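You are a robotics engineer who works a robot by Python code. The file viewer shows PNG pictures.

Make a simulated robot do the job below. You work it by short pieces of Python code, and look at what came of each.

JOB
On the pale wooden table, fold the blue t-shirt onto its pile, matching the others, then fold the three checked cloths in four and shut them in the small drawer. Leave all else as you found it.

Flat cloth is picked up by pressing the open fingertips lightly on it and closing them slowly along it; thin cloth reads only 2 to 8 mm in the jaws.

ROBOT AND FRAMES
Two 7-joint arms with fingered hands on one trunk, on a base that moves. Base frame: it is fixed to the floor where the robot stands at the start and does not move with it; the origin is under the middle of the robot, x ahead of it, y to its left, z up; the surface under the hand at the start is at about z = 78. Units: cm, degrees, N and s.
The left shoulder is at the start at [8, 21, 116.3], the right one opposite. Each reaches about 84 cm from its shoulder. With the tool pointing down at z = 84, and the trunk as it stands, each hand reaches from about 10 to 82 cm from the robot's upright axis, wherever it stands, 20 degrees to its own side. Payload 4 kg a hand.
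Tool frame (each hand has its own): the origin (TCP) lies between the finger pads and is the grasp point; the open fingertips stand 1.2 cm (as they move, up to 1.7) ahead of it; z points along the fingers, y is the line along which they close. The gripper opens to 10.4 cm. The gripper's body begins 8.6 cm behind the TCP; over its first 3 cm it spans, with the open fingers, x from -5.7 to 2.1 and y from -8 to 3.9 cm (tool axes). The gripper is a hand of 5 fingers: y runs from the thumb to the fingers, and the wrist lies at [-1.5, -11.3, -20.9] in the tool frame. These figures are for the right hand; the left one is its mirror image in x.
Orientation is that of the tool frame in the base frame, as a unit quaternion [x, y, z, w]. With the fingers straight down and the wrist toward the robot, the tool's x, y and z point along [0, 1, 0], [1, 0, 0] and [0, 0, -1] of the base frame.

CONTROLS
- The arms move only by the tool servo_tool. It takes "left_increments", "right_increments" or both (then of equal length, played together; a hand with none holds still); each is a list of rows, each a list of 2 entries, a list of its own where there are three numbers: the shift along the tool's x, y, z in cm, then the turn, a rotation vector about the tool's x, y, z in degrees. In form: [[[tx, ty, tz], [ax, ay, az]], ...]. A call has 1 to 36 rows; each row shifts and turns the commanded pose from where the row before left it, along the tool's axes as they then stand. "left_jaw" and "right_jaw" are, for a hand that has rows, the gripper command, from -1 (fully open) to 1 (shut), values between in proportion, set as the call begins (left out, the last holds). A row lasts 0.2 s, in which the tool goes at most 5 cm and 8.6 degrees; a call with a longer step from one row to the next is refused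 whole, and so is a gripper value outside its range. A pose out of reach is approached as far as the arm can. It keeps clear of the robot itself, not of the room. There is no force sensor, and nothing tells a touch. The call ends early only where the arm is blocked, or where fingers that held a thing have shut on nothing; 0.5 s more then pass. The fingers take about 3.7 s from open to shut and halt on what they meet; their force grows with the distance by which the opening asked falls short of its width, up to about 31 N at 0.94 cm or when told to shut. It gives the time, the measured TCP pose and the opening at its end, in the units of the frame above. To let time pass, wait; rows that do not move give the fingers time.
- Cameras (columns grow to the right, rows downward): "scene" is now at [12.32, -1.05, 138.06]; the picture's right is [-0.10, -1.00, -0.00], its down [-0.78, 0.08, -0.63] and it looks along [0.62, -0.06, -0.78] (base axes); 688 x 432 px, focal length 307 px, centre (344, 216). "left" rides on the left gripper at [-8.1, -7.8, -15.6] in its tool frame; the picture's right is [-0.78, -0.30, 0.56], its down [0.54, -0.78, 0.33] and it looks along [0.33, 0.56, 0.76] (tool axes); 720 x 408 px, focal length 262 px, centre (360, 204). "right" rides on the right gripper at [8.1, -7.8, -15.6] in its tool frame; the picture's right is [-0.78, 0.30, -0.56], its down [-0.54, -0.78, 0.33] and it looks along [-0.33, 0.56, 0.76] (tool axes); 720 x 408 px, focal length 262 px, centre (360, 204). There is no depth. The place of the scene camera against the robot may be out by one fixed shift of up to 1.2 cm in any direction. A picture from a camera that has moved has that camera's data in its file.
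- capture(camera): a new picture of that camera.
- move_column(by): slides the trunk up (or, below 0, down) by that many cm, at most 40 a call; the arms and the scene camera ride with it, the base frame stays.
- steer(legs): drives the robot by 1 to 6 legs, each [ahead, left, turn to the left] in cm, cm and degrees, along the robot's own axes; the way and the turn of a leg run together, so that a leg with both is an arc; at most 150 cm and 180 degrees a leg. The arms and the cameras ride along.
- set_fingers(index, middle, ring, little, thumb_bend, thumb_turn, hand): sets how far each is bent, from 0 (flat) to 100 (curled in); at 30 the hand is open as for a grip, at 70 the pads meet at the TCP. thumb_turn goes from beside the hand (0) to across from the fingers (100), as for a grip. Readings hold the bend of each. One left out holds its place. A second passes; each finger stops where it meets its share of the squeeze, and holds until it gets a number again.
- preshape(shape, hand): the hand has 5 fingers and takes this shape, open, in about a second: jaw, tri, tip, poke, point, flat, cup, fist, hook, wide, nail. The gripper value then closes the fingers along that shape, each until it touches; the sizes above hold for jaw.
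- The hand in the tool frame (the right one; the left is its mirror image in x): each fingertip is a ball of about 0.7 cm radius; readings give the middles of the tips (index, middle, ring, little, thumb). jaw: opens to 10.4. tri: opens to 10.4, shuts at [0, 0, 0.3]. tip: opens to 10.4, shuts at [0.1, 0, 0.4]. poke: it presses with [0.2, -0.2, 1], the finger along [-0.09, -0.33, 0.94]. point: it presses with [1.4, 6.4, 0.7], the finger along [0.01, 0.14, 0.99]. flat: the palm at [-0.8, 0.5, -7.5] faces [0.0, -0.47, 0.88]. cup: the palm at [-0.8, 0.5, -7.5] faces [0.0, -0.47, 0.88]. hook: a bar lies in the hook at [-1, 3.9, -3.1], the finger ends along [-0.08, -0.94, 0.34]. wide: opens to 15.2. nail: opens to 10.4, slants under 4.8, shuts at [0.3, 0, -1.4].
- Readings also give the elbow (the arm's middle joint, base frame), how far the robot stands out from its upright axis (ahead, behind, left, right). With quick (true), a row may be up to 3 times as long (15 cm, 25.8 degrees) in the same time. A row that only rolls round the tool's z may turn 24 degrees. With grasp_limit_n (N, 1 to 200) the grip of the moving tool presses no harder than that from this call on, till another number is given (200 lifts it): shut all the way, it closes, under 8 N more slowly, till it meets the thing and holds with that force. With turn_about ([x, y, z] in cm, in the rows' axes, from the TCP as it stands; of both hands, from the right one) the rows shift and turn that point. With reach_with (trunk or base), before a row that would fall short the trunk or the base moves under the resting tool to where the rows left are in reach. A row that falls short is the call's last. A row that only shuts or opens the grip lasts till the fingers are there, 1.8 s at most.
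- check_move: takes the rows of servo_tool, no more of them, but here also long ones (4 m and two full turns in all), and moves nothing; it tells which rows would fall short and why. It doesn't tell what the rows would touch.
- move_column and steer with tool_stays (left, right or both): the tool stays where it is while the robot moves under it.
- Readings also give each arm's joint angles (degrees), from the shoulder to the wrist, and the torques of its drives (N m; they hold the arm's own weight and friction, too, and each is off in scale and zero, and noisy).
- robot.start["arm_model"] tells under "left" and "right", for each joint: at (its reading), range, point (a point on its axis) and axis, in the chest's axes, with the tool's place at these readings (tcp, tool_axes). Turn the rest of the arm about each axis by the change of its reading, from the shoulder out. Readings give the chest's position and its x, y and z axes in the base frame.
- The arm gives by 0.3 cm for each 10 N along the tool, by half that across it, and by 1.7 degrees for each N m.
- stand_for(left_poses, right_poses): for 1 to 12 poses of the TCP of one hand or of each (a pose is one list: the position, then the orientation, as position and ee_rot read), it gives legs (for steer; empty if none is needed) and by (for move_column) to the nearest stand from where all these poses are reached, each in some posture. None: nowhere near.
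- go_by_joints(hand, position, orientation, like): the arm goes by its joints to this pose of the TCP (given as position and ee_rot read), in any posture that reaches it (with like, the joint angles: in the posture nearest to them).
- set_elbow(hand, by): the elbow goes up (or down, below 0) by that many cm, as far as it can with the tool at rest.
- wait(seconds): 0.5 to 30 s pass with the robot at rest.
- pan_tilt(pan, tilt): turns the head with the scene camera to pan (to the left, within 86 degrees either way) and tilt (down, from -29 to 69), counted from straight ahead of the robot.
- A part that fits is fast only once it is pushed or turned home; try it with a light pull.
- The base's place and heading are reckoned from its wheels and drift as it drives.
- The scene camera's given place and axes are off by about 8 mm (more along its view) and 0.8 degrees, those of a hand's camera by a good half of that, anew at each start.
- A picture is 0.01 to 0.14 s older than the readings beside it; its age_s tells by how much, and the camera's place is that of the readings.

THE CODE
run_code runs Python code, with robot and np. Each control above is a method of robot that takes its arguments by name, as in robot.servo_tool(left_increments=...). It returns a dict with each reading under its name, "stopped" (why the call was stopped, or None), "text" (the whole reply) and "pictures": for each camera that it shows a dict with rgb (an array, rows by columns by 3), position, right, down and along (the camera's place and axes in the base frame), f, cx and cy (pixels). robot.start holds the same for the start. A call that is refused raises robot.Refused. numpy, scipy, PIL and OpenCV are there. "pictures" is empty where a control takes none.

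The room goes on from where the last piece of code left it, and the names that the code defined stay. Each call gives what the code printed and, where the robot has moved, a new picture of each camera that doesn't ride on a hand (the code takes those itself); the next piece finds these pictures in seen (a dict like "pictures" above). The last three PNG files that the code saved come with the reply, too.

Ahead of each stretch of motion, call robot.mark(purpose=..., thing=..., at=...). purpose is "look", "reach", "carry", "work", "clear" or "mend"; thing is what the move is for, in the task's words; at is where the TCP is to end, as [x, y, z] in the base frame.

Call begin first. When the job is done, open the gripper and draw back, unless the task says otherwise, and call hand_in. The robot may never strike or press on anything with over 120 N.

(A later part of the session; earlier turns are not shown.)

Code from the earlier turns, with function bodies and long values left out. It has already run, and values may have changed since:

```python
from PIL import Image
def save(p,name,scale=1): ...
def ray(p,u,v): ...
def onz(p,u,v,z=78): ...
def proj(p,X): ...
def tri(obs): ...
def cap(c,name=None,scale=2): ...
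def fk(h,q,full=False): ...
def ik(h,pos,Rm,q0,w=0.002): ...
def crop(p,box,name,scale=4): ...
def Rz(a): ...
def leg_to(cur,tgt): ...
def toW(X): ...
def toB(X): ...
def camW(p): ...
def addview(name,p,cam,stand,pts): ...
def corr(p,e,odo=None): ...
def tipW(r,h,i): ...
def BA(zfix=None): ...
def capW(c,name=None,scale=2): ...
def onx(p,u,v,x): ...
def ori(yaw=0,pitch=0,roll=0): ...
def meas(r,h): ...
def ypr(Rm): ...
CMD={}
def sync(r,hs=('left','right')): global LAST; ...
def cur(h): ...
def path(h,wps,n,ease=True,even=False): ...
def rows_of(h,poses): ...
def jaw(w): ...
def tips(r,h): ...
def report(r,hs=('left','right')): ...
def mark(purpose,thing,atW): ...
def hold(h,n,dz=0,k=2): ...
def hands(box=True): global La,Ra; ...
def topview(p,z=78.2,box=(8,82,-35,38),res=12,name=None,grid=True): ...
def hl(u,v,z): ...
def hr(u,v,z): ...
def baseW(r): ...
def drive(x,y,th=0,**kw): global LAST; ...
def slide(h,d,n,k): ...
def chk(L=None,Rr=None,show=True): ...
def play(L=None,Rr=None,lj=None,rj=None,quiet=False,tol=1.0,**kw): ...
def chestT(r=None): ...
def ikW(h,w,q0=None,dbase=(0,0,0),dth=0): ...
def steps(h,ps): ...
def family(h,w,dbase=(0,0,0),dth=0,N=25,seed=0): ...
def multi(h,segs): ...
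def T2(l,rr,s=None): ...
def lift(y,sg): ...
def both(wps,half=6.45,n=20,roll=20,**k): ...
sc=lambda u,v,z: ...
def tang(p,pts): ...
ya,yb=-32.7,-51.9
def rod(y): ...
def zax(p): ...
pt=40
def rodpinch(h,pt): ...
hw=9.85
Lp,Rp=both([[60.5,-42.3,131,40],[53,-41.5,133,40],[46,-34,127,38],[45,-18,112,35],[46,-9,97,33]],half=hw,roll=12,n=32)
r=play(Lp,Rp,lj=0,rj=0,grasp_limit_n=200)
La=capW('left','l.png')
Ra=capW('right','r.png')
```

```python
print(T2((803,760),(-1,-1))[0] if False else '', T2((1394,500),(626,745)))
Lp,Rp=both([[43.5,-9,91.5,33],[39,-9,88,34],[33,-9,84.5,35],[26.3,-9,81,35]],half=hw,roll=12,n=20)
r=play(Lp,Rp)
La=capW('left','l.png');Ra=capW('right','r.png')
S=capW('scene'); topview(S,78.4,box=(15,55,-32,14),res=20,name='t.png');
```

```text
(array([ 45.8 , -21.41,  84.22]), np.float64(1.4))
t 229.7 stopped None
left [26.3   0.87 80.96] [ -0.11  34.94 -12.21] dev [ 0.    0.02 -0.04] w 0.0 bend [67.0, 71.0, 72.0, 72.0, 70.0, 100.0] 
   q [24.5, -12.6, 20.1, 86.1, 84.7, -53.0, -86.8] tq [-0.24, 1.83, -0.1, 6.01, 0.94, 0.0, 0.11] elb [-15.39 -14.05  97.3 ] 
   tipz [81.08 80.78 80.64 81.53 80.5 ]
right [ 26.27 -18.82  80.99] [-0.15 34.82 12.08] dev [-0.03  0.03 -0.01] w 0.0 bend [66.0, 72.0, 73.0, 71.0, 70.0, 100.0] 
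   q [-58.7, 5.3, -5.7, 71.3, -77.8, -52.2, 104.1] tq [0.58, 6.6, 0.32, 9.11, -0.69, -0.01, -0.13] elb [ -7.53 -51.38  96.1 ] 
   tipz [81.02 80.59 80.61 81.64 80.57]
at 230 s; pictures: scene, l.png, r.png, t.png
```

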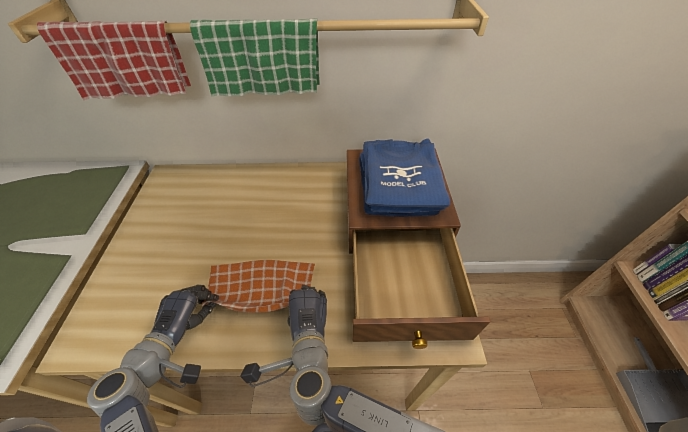

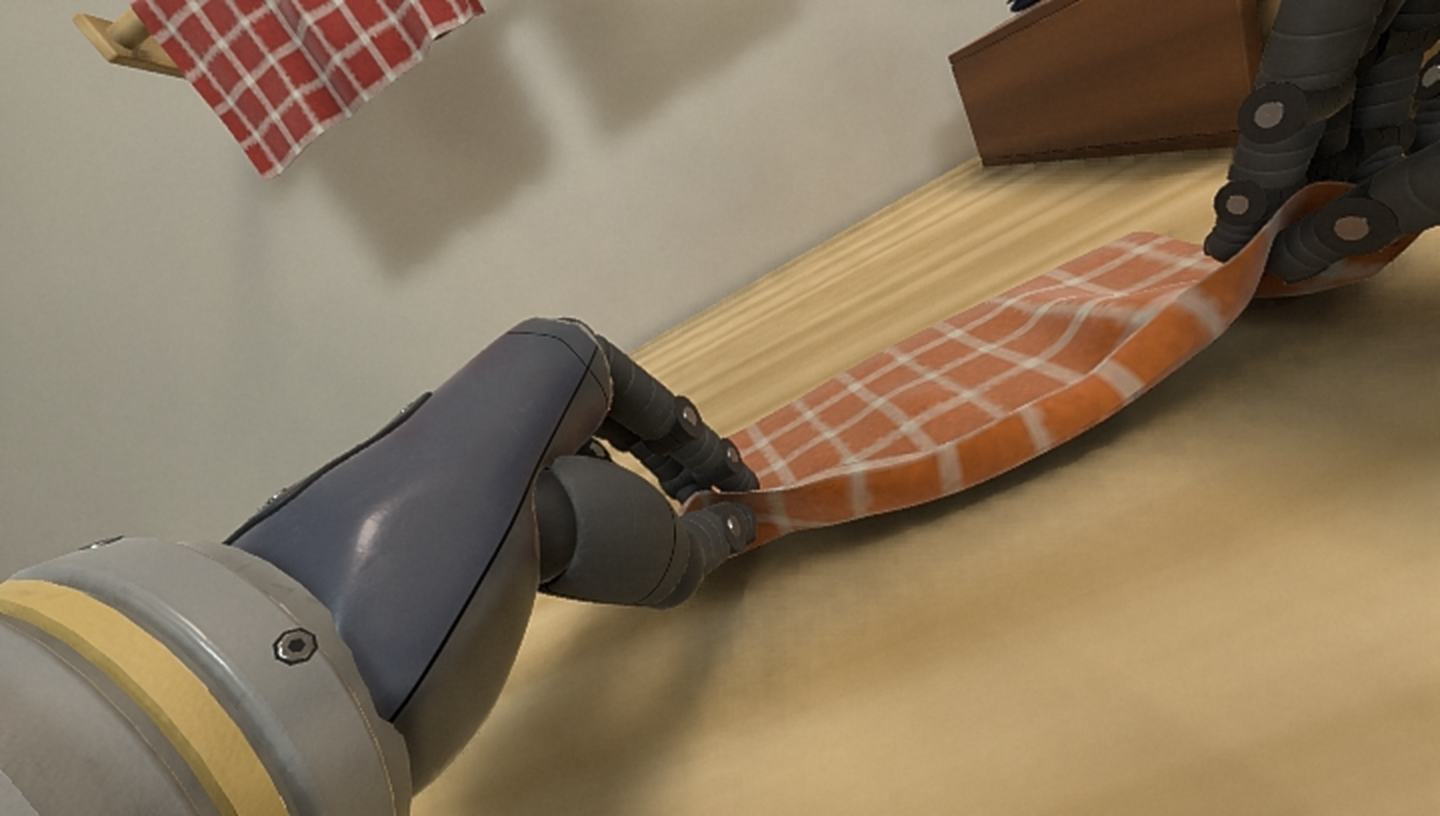

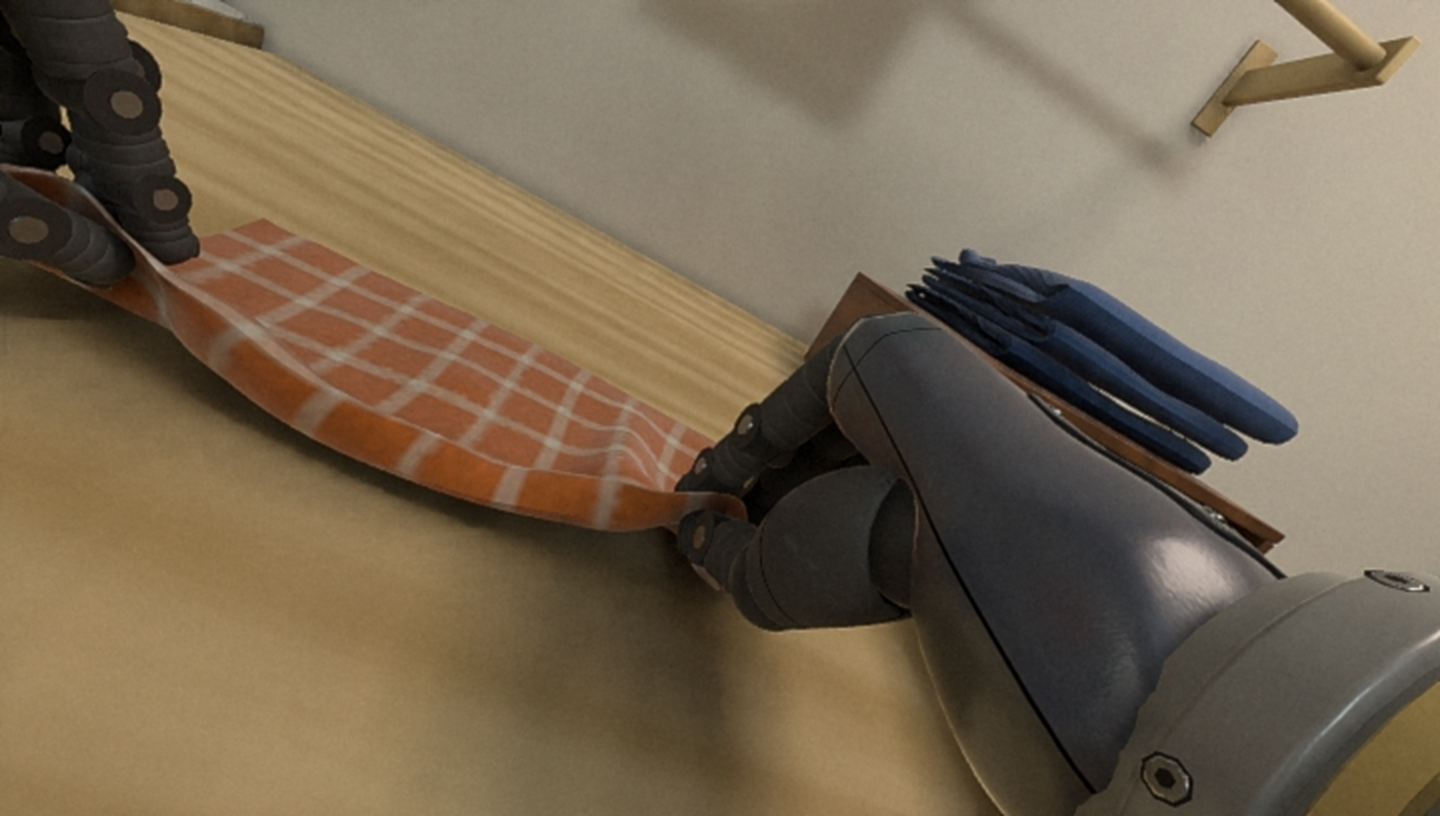

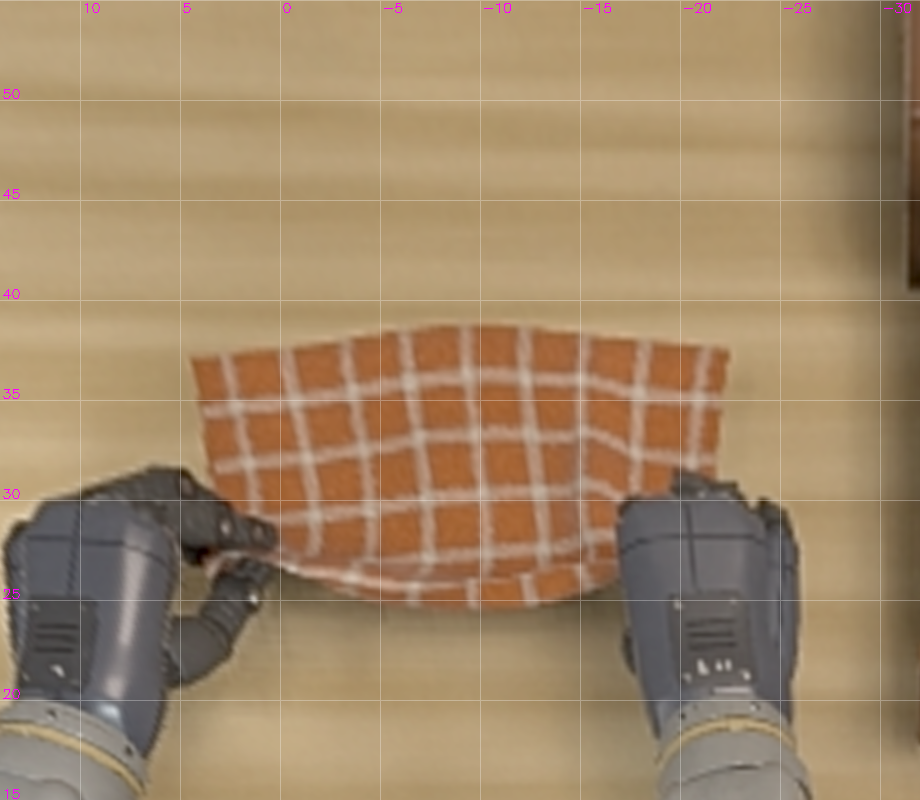

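```python
Lp,Rp=both([[25.8,-9,80.9,35]],half=10.65,roll=12,n=4)
r=play(Lp,Rp,quiet=True)
mark('clear','orange checked cloth',[22,-20,86])
Lp,Rp=both([[24.3,-9,81.2,30],[22.6,-9,81.6,25],[22,-9,87,20]],half=10.9,roll=12,n=12,even=True,ease=False)
r=play(Lp,Rp,lj=4.5,rj=4.5)
La=capW('left','l.png');Ra=capW('right','r.png')
S=capW('scene'); topview(S,78.4,box=(15,55,-32,14),res=20,name='t.png');
```

```text
t 234.4 stopped None
left [22.02  1.93 86.95] [  0.12  20.21 -12.1 ] dev [ 0.02  0.03 -0.05] w 4.52 bend [53.0, 53.0, 53.0, 53.0, 52.0, 100.0] 
   q [23.2, -13.5, 25.9, 107.3, 58.3, -67.0, -54.8] tq [-0.41, 1.75, 0.4, 6.29, 0.97, 0.59, -0.02] elb [-15.8  -14.23  97.4 ] 
   tipz [87.74 87.33 87.41 88.31 85.54]
right [ 21.96 -19.84  86.91] [-0.01 20.08 11.81] dev [-0.04  0.06 -0.09] w 4.52 bend [53.0, 53.0, 53.0, 53.0, 52.0, 100.0] 
   q [-58.7, 3.1, -6.4, 94.5, -49.1, -64.7, 75.5] tq [0.47, 6.03, 0.37, 8.39, -0.76, 0.49, -0.04] elb [ -8.22 -52.37  96.1 ] 
   tipz [87.68 87.27 87.34 88.26 85.59]
at 234 s; pictures: scene, l.png, r.png, t.png
```

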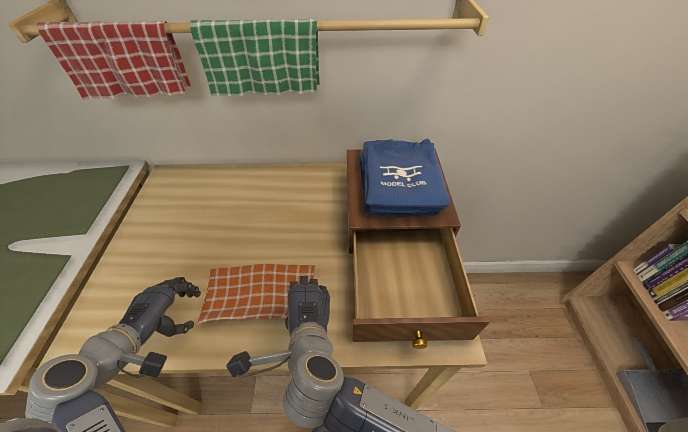

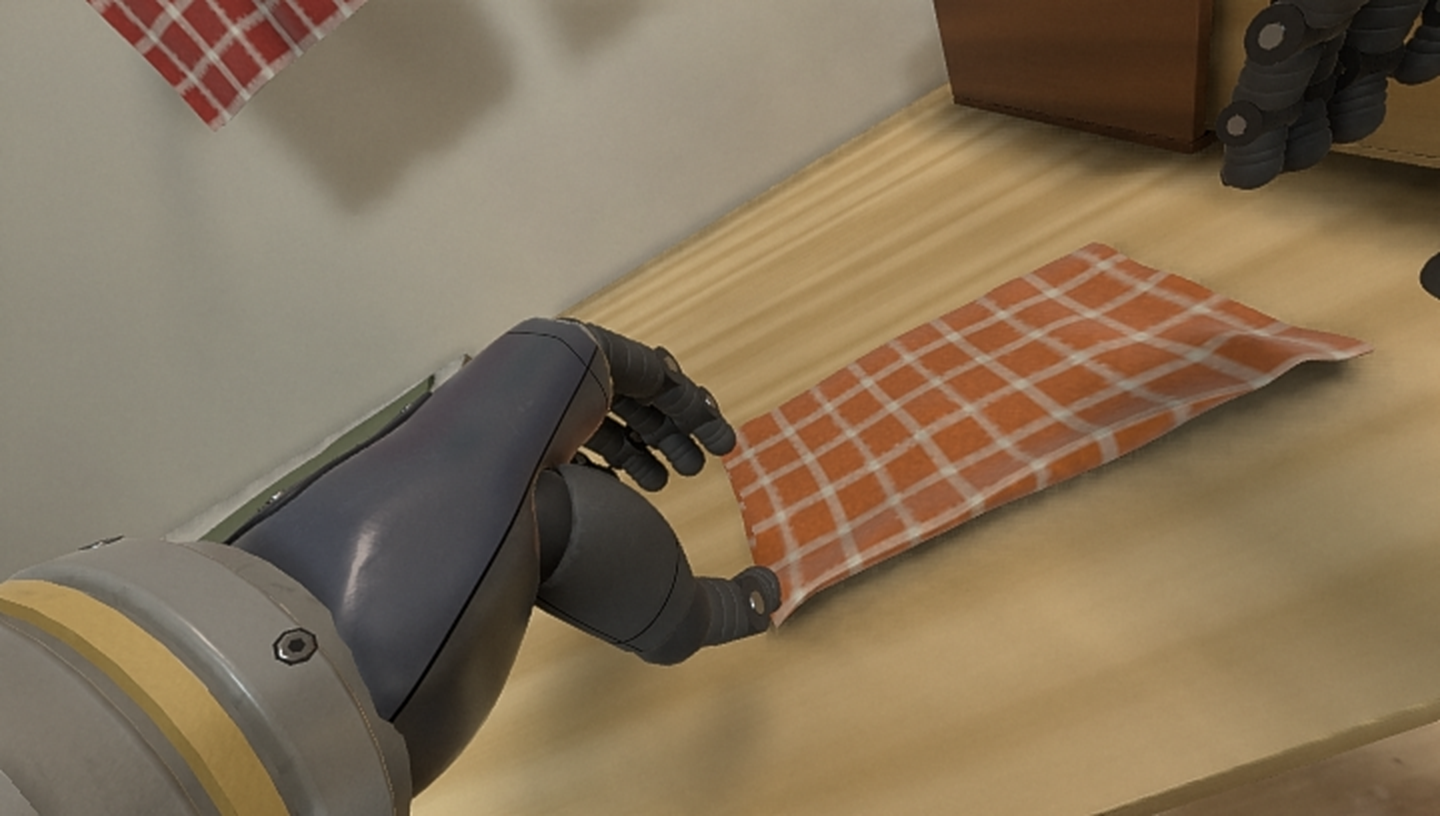

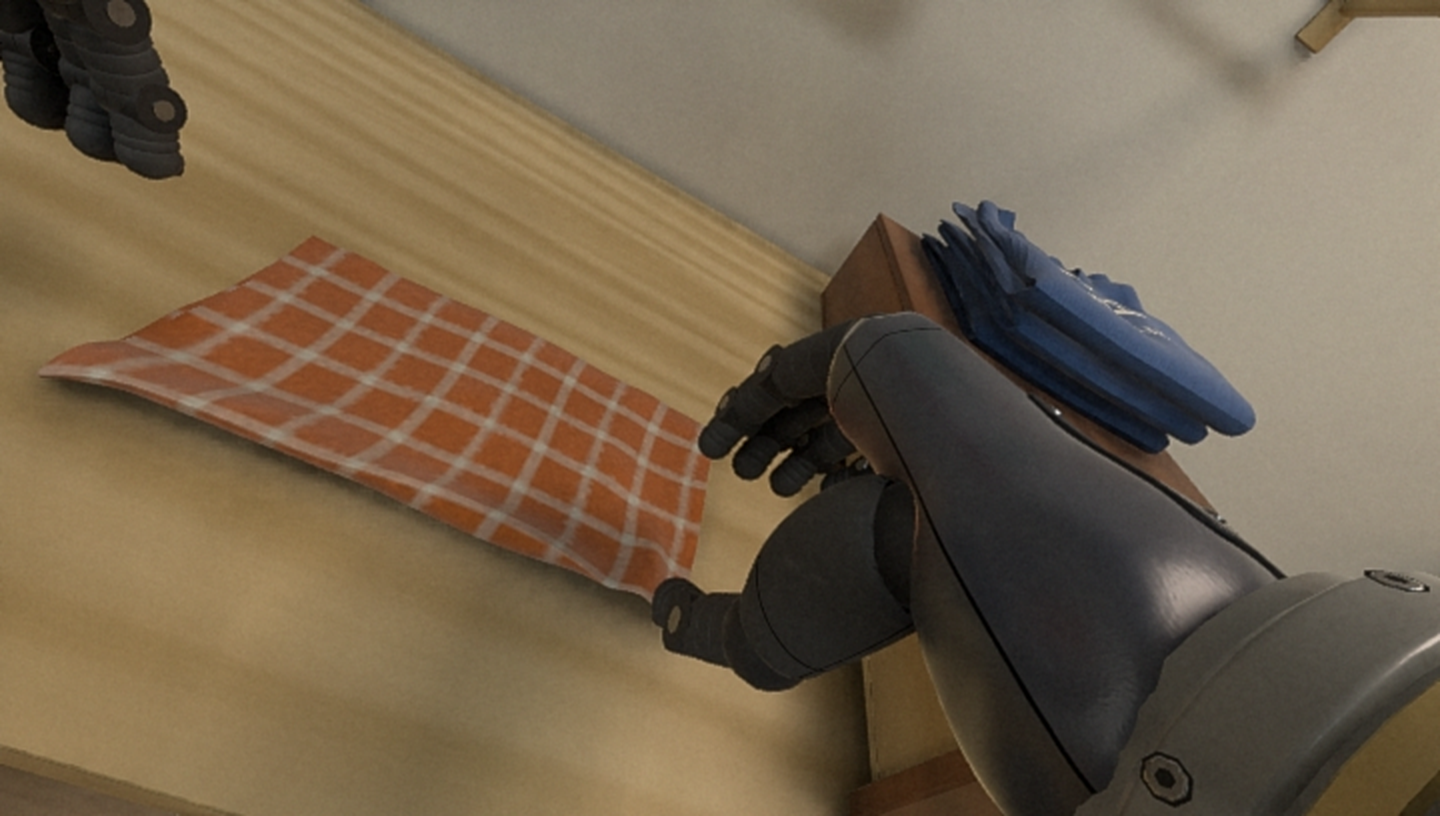

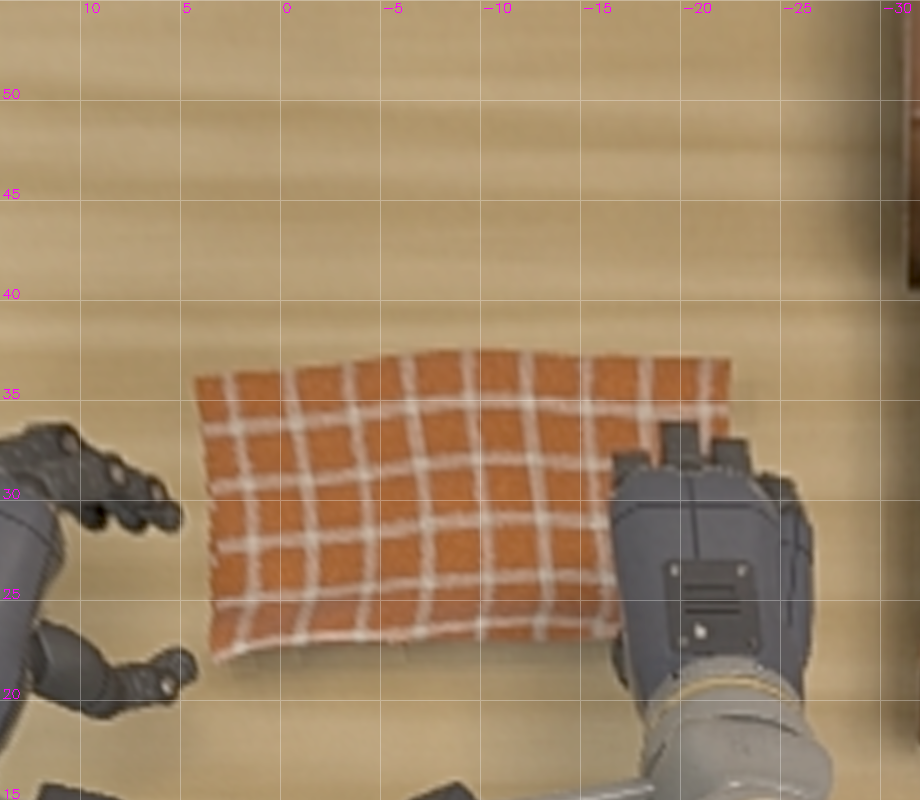

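```python
mark('reach','orange checked cloth, cross middle line',[24.2,-10,79.2])
Lp=path('left',[[30,-1,88,-40,10,-6],[34.7,-8.5,85,-80,1,-1],[35,-9.3,82,-86,0,0]],18)
Rp=path('right',[[22.5,-16,88,45,10,6],[24,-10.8,85,88,1,1],[24.2,-10.05,82,94,0,0]],18)
print(steps('left',Lp),steps('right',Rp))
r=play(Lp,Rp,lj=5,rj=5)
La=capW('left');Ra=capW('right')
a=topview(La,78.4,(16,44,-25,7),24);b_=topview(Ra,78.4,(16,44,-25,7),24)
Image.fromarray(np.hstack([a,b_])).save('t2.png')
```

```text
(np.float64(1.8), np.float64(7.5)) (np.float64(1.1), np.float64(8.2))
t 238.5 stopped None
left [34.98 -9.25 81.91] [-86.16   0.21  -0.08] dev [-0.02  0.05 -0.09] w 4.88 bend [51.0, 51.0, 51.0, 51.0, 52.0, 100.0] 
   q [13.3, 34.4, 4.4, 56.9, 34.0, -98.8, -99.8] tq [-0.33, 11.33, 0.24, 5.49, 0.77, -0.1, 0.07] elb [  6.86  -6.66 100.3 ] 
   tipz [81.46 81.51 81.96 83.15 81.63]
right [24.18 -9.94 81.93] [94.09  0.02 -0.26] dev [-0.02  0.11 -0.07] w 4.95 bend [51.0, 51.0, 50.0, 51.0, 50.0, 100.0] 
   q [-40.7, 36.1, -2.5, 54.2, 31.8, -68.0, -57.5] tq [0.74, 11.36, 0.92, 8.9, 0.52, 0.36, -0.05] elb [  4.13 -41.56 100.8 ] 
   tipz [81.55 81.53 81.86 83.18 81.73]
at 239 s; pictures: scene, t2.png
```

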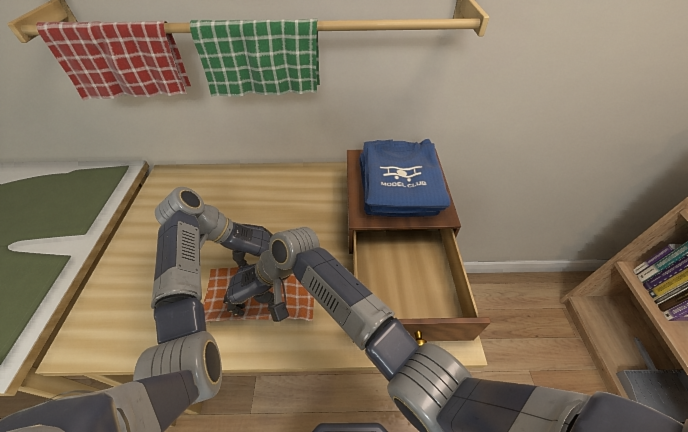

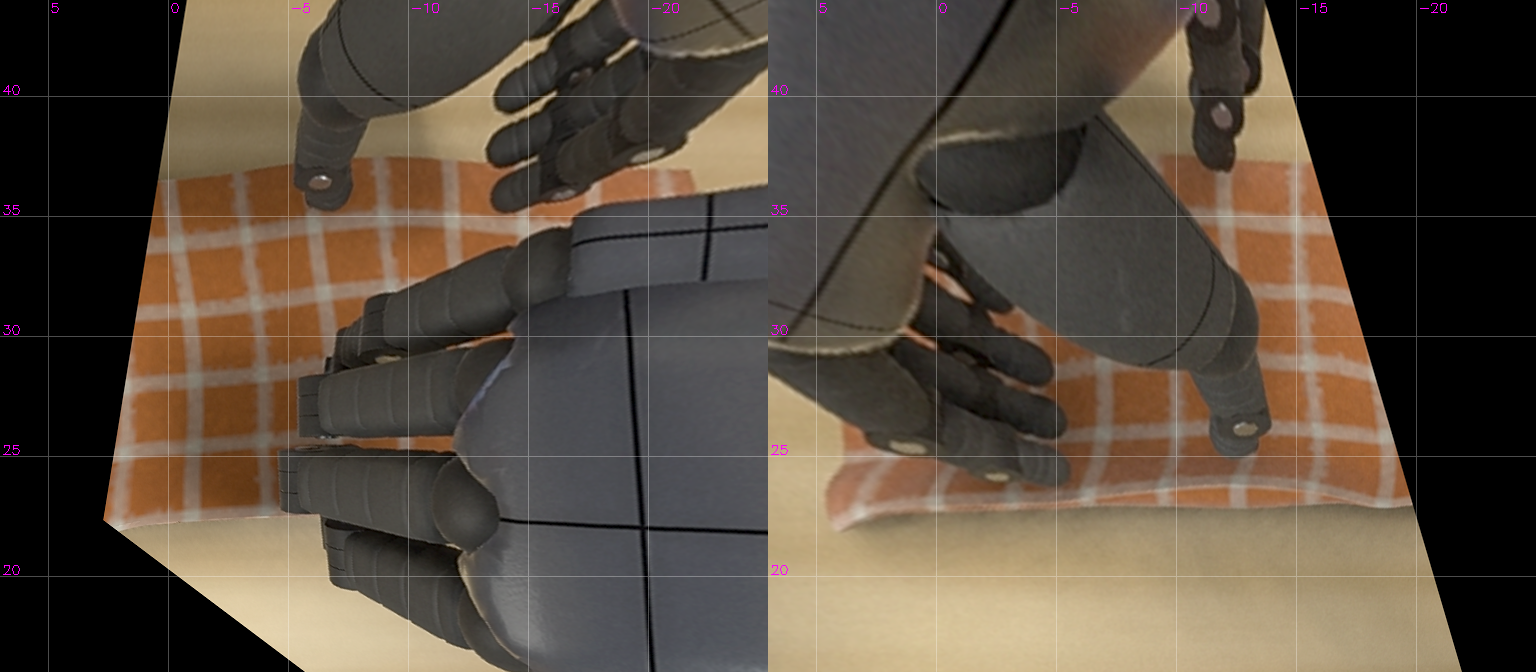

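```python
def tandem(wps,half=5.35,n=20,**k):
    """wps: [xcentre,y,z,skew(deg),lean(deg toward -Y)]"""
    L=[[x+half*np.cos(np.radians(s)),y+half*np.sin(np.radians(s)),z,-90+s,-l,0] for x,y,z,s,l in wps]
    Rr=[[x-half*np.cos(np.radians(s)),y-half*np.sin(np.radians(s)),z,90+s,l,0] for x,y,z,s,l in wps]
    return path('left',L,n,**k),path('right',Rr,n,**k)
xc,yc2,sk=29.65,-9.25,3.8
way=[[xc,yc2,79.1,sk,0],[xc,yc2,90,sk,0],[29,-17,99,2,0],[28,-33,100,0,0],[28,-38,91,0,0],[28,-48,83,0,0],[28,-50,84,0,0],[28,-49,93,0,0]]
assert chk(*tandem(way,n=36))
r=play(*tandem([[xc,yc2,79.05,sk,0]],n=5))
mark('work','orange checked cloth, gather the second fold',[24.3,-9.6,79.2])
r=play(hold('left',10,-0.05),hold('right',10,-0.05),lj=0,rj=0)
print(r['left_fingertips'],r['right_fingertips'])
hands()
```

```text
every row is in reach
t 240.0 stopped None
left [34.98 -8.91 79.33] [-86.16   0.34   0.23] dev [-0.   -0.02  0.28] w 4.92 bend [51.0, 51.0, 51.0, 51.0, 51.0, 100.0] 
   q [14.1, 34.5, 4.3, 51.5, 33.9, -94.7, -103.4] tq [0.01, 9.18, -0.16, 3.61, -0.16, 0.43, -0.04] elb [  6.83  -6.38 100.4 ] 
   tipz [78.89 78.94 79.4  80.6  79.04]
right [24.35 -9.44 79.29] [93.48  0.17 -0.19] dev [0.03 0.17 0.24] w 4.92 bend [52.0, 51.0, 50.0, 51.0, 50.0, 100.0] 
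   q [-41.2, 37.0, -2.3, 47.5, 33.1, -62.7, -60.3] tq [1.23, 9.77, 0.78, 6.19, 0.14, 0.26, -0.16] elb [  4.31 -41.19 101.1 ] 
   tipz [78.92 78.89 79.23 80.54 78.98]
t 244.5 stopped None
left [35.12 -9.   79.47] [-86.16   0.34   0.23] dev [ 0.13 -0.1   0.47] w 0.0 bend [67.0, 71.0, 72.0, 72.0, 70.0, 100.0] 
   q [13.9, 34.7, 4.2, 51.6, 33.9, -94.7, -103.1] tq [0.34, 7.51, -0.3, 2.51, -0.6, 0.5, -0.11] elb [  6.91  -6.44 100.4 ] 
   tipz [78.94 79.05 79.53 80.73 79.06]
right [24.51 -9.34 79.44] [93.37  0.34 -0.38] dev [0.2  0.27 0.44] w 0.0 bend [70.0, 71.0, 72.0, 72.0, 68.0, 100.0] 
   q [-41.2, 37.2, -2.3, 47.5, 32.9, -62.6, -60.1] tq [0.53, 7.5, 0.3, 4.84, 0.0, -0.27, -0.1] elb [  4.38 -41.12 101.1 ] 
   tipz [78.96 78.94 79.33 80.61 79.14]
[[-0.68, 0.55, 0.53], [1.25, 0.46, 0.43], [2.7, -0.04, -0.05], [4.22, 0.08, -1.24], [0.0, -0.87, 0.4]] [[0.72, 0.29, 0.48], [-1.16, 0.26, 0.51], [-2.85, 0.06, 0.13], [-4.1, 0.18, -1.14], [0.01, -1.22, 0.29]]
at 245 s; pictures: scene, h.png
```

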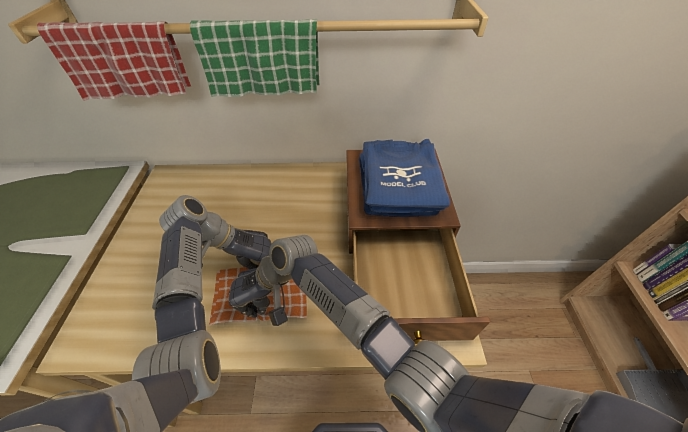

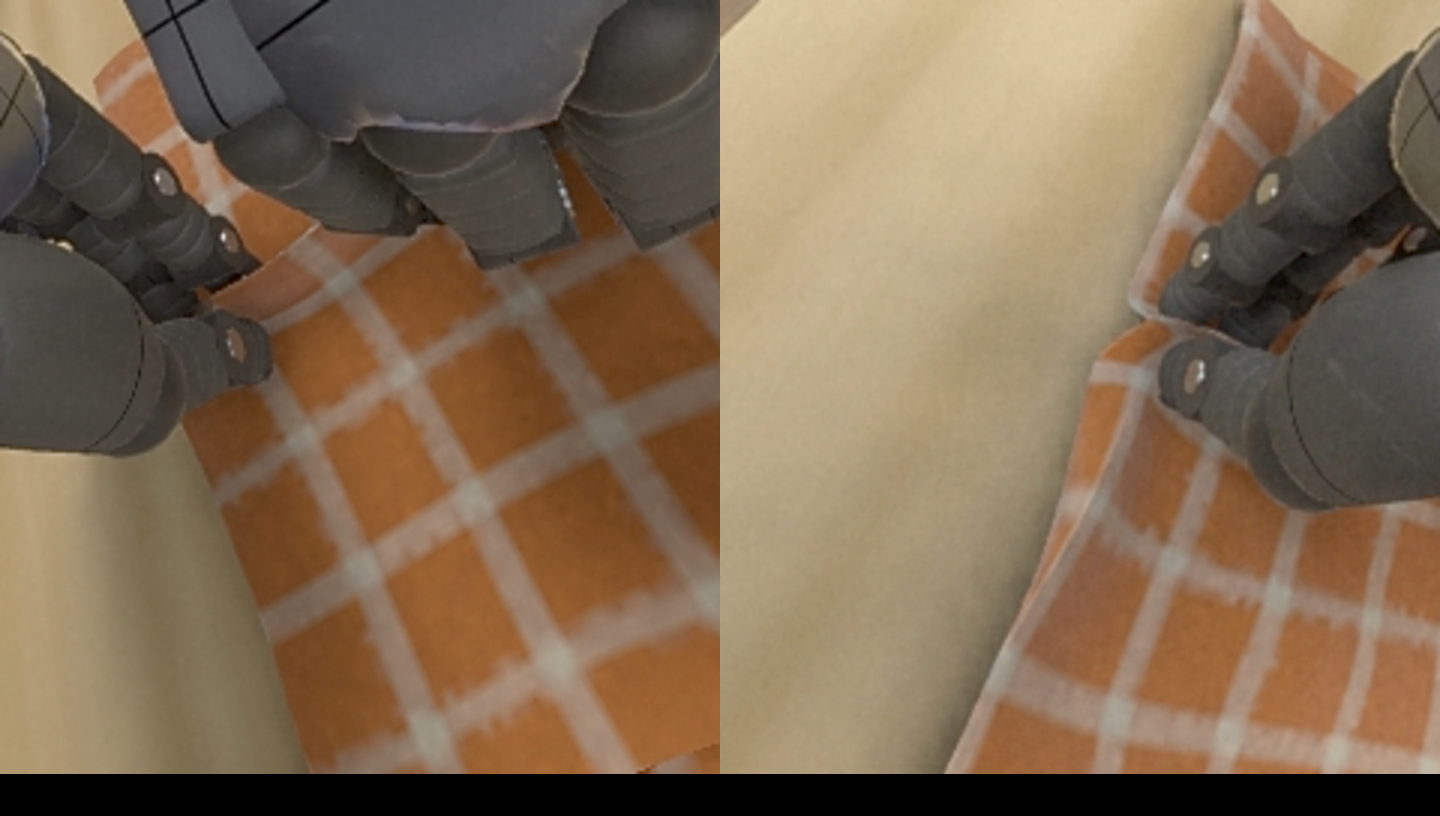

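```python
print(CMD)
hands()
S=capW('scene','s.png')
```

```text
{'left': (array([34.99, -8.9 , 79.  ]), array([[ 1.  ,  0.07,  0.  ],
       [ 0.07, -1.  ,  0.  ],
       [ 0.  ,  0.  , -1.  ]])), 'right': (array([24.31, -9.6 , 79.  ]), array([[-1.  , -0.07,  0.  ],
       [-0.07,  1.  ,  0.  ],
       [ 0.  ,  0.  , -1.  ]]))}
at 245 s; pictures: h.png, s.png
```

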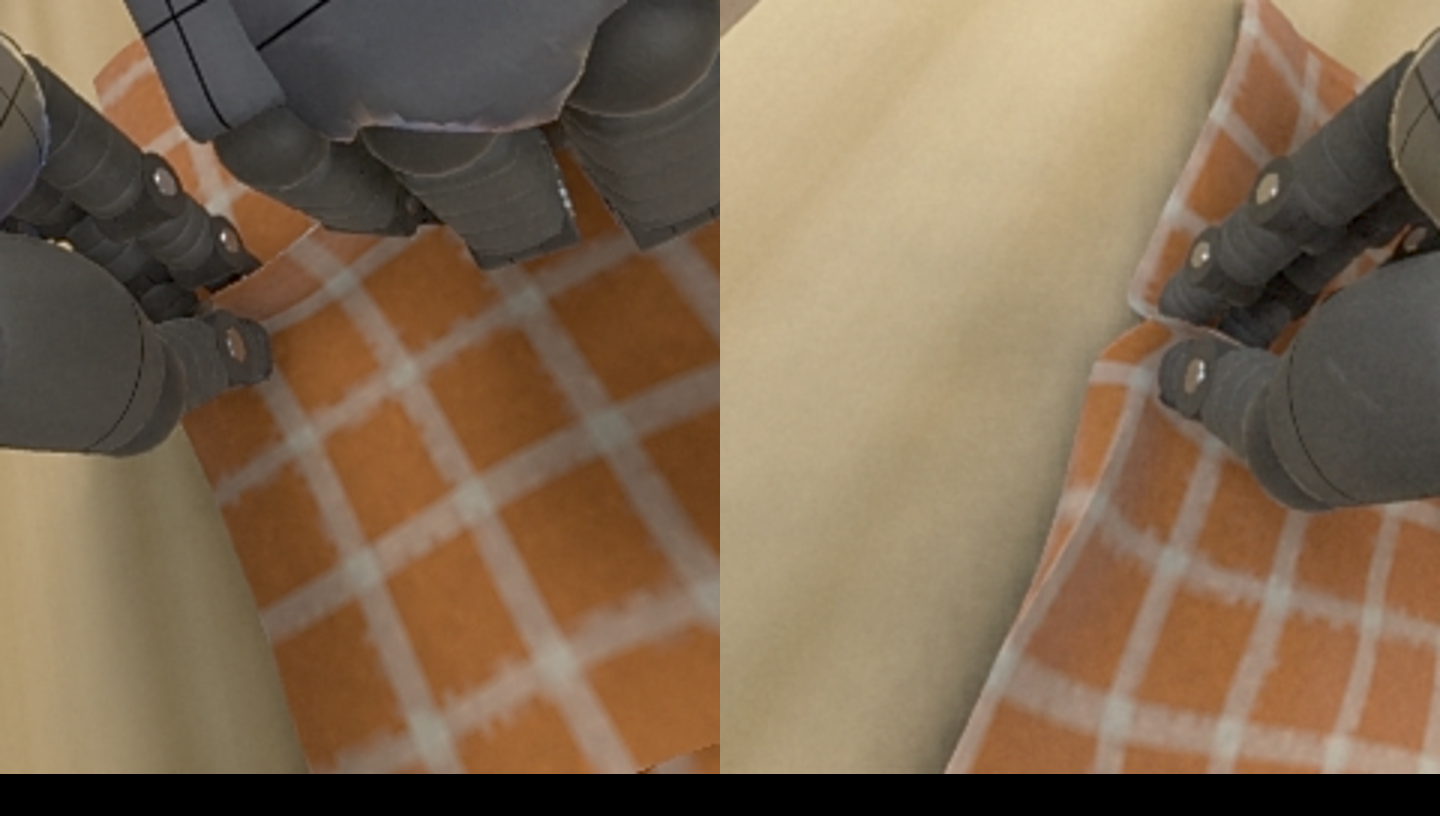

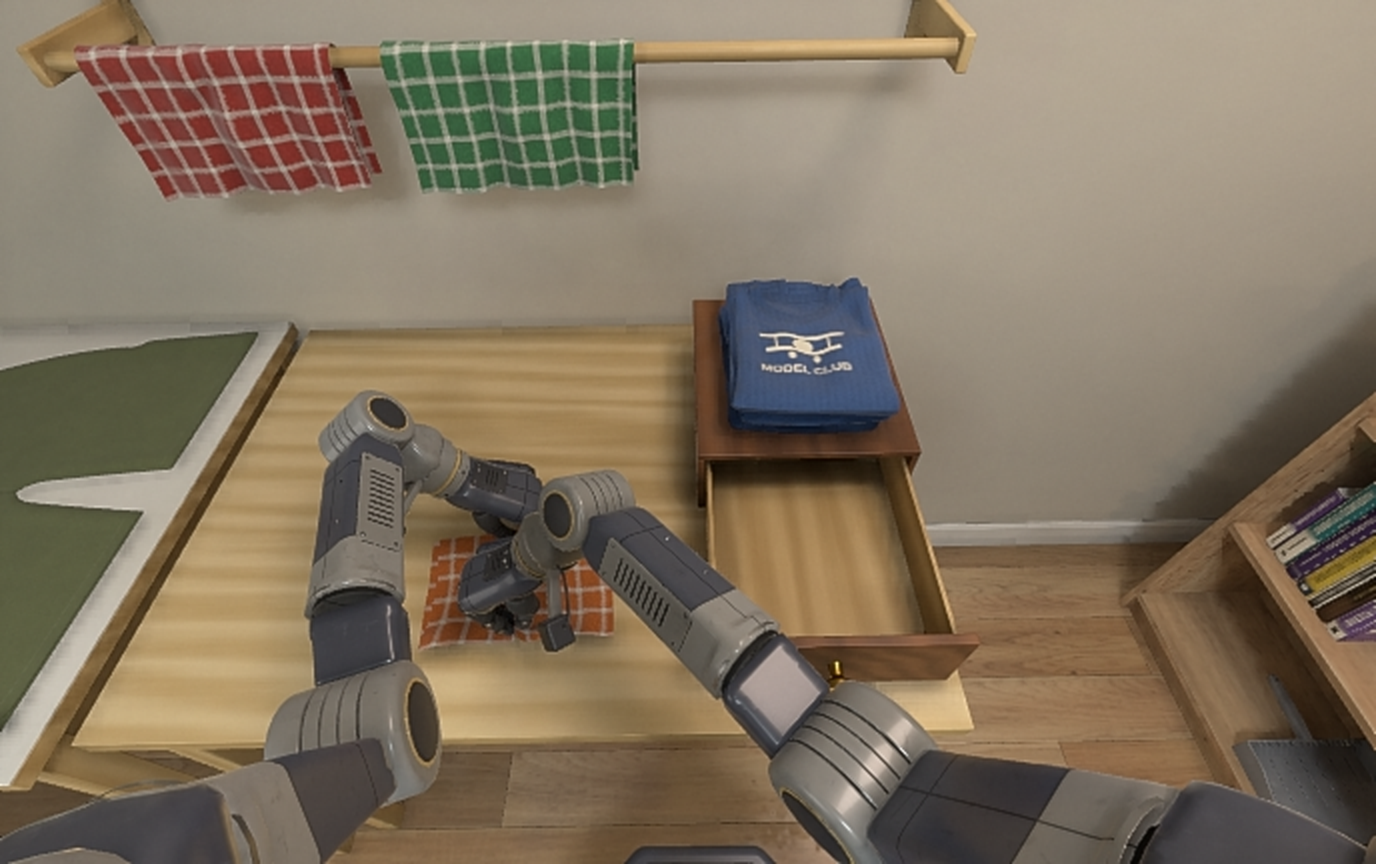

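```python
mark('work','orange checked cloth',[29,-14,97])
L,Rr=tandem([[29.65,-9.25,84,3.8,0],[29.6,-9.6,91,3.5,0],[29.2,-14,97,2.5,0]],n=14)
print(steps('left',L),steps('right',Rr))
r=play(L,Rr,quiet=True); report(r)
La=capW('left','l.png');Ra=capW('right','r.png');S=capW('scene','s.png')
```

```text
(np.float64(1.9), np.float64(0.2)) (np.float64(1.9), np.float64(0.2))
t 247.8 stopped None
left [ 34.58 -13.71  96.95] [-87.61   0.17  -0.19] dev [ 0.03  0.06 -0.05] w 0.0 bend [67.0, 71.0, 72.0, 72.0, 70.0, 100.0] 
   q [11.1, 41.5, -1.6, 76.0, 42.8, -115.6, -77.6] tq [-0.17, 11.8, 0.71, 4.33, 0.6, 0.69, -0.13] elb [  9.96  -6.37 102.4 ] 
   tipz [96.42 96.4  96.99 98.18 96.55]
right [ 23.92 -14.14  96.95] [92.5   0.02 -0.26] dev [ 0.07  0.09 -0.05] w 0.0 bend [70.0, 71.0, 72.0, 72.0, 68.0, 100.0] 
   q [-37.7, 39.4, -0.9, 79.5, 29.7, -94.0, -45.5] tq [0.33, 11.51, 0.65, 6.98, 0.73, 0.18, -0.03] elb [  5.75 -41.34 101.8 ] 
   tipz [96.47 96.45 96.83 98.11 96.7 ]
at 249 s; pictures: scene, l.png, r.png, s.png
```

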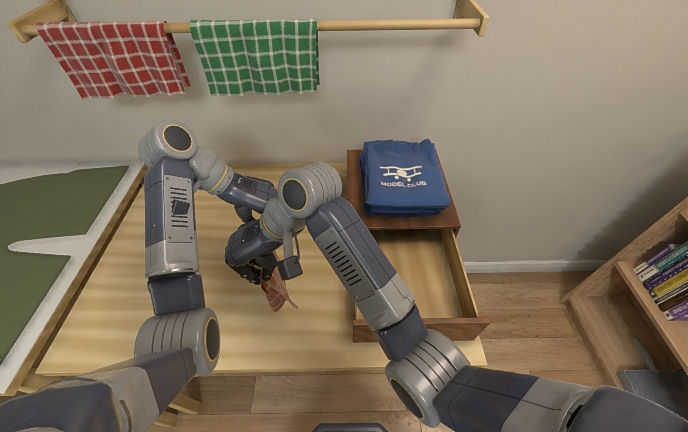

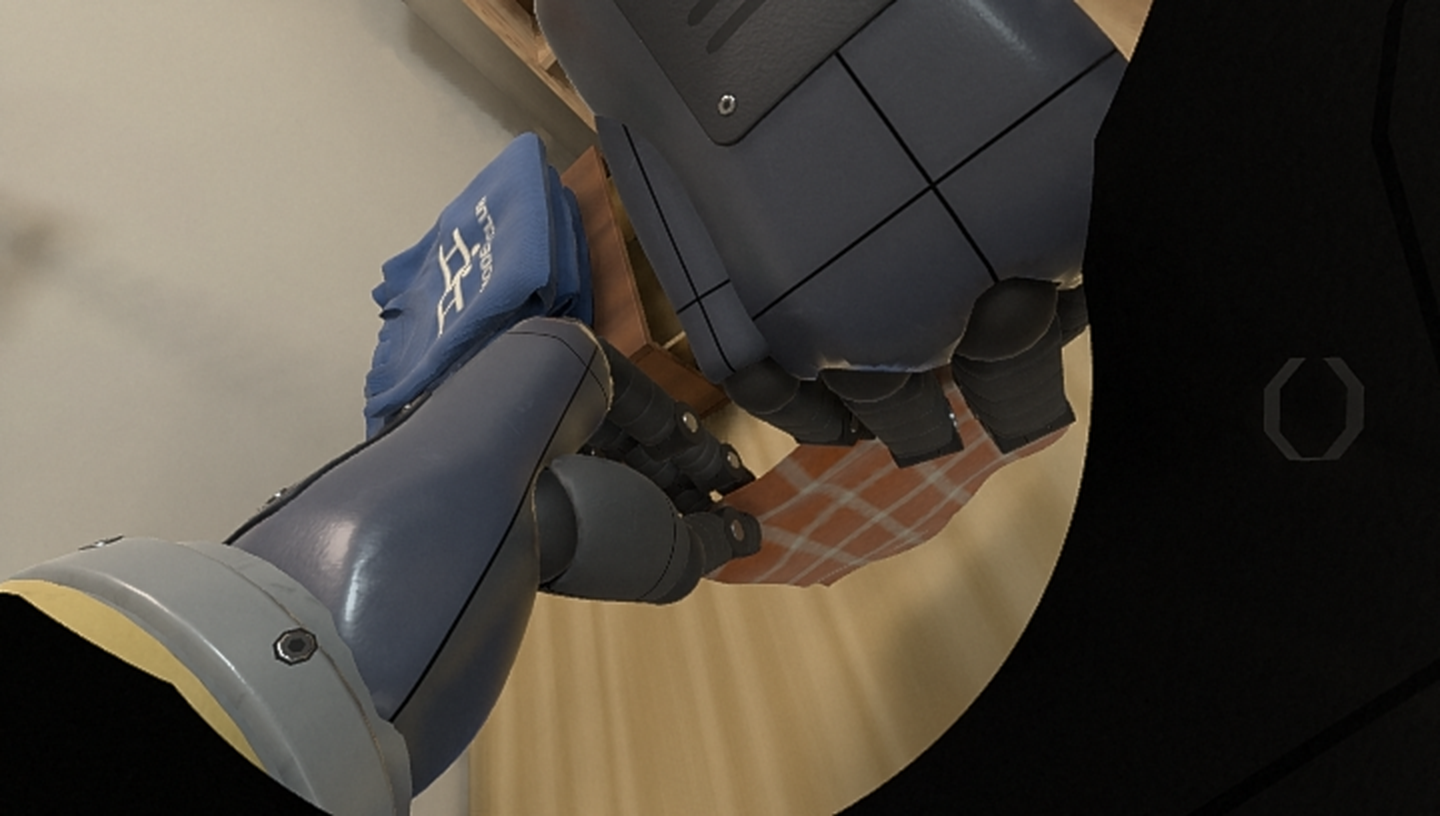

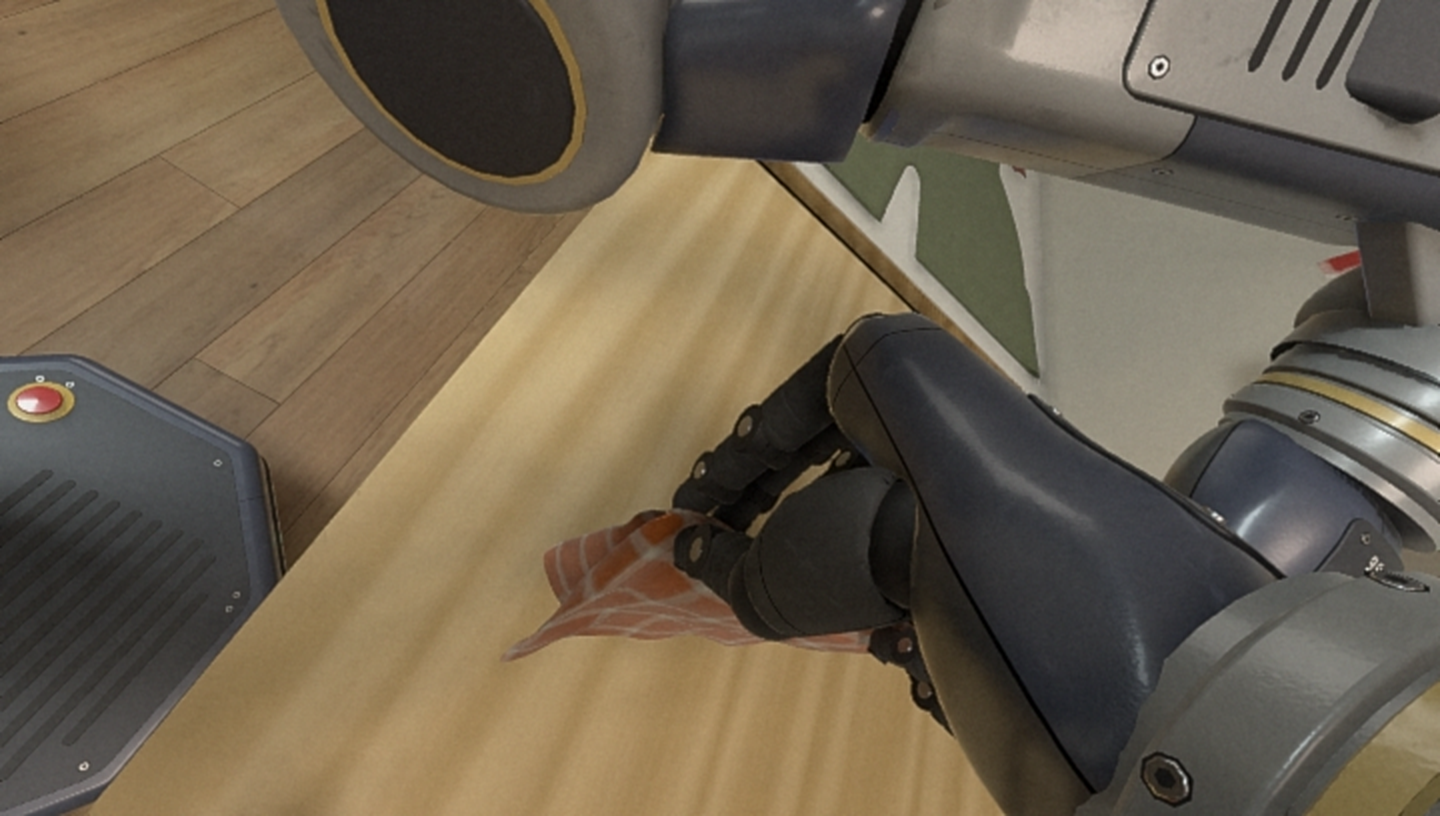

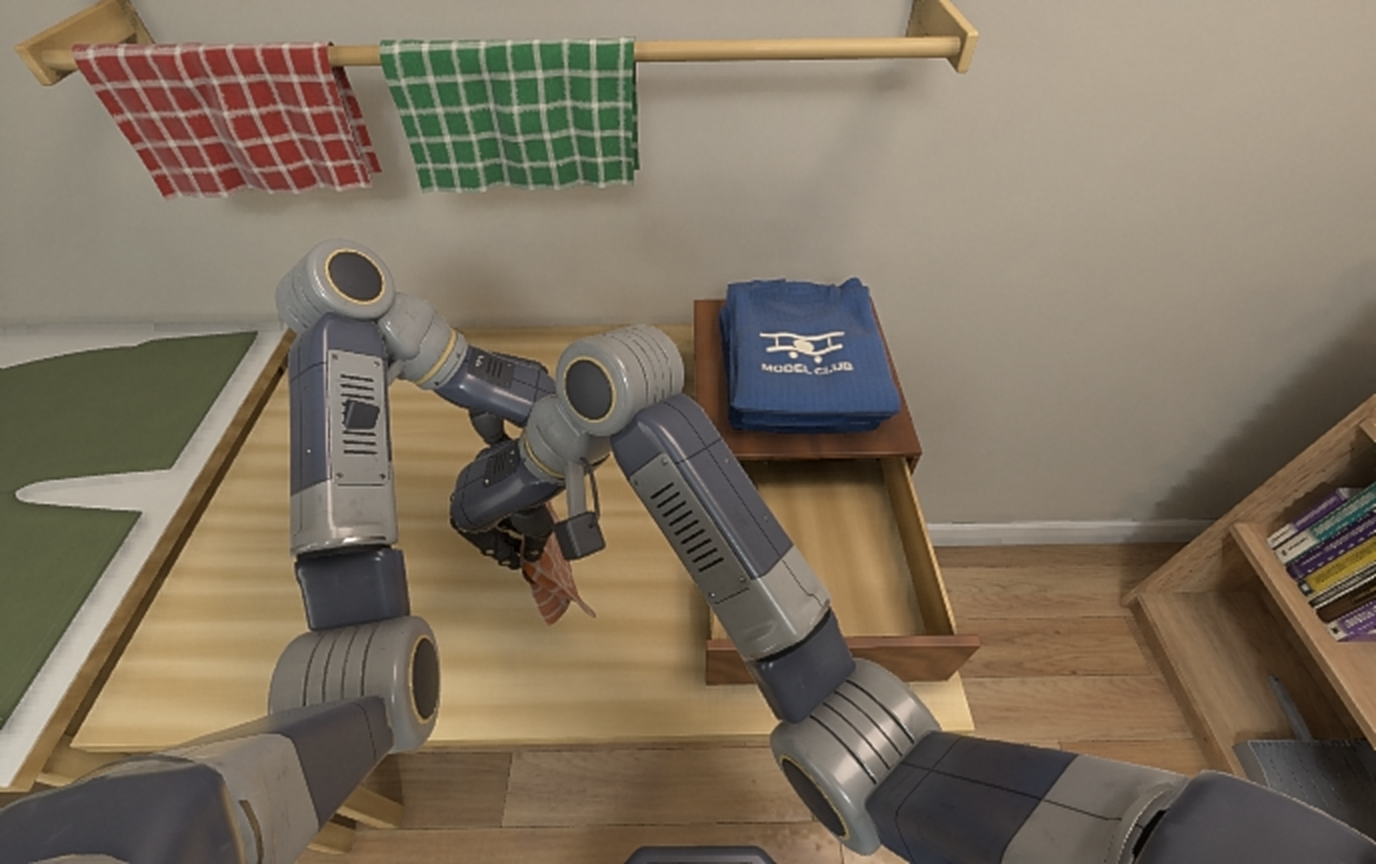

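```python
crop(S,(230,240,330,330),'c1.png',9)
crop(Ra,(230,230,460,350),'c2.png',5)
crop(La,(330,170,560,310),'c3.png',5)
```

```text
at 249 s; pictures: c1.png, c2.png, c3.png
```

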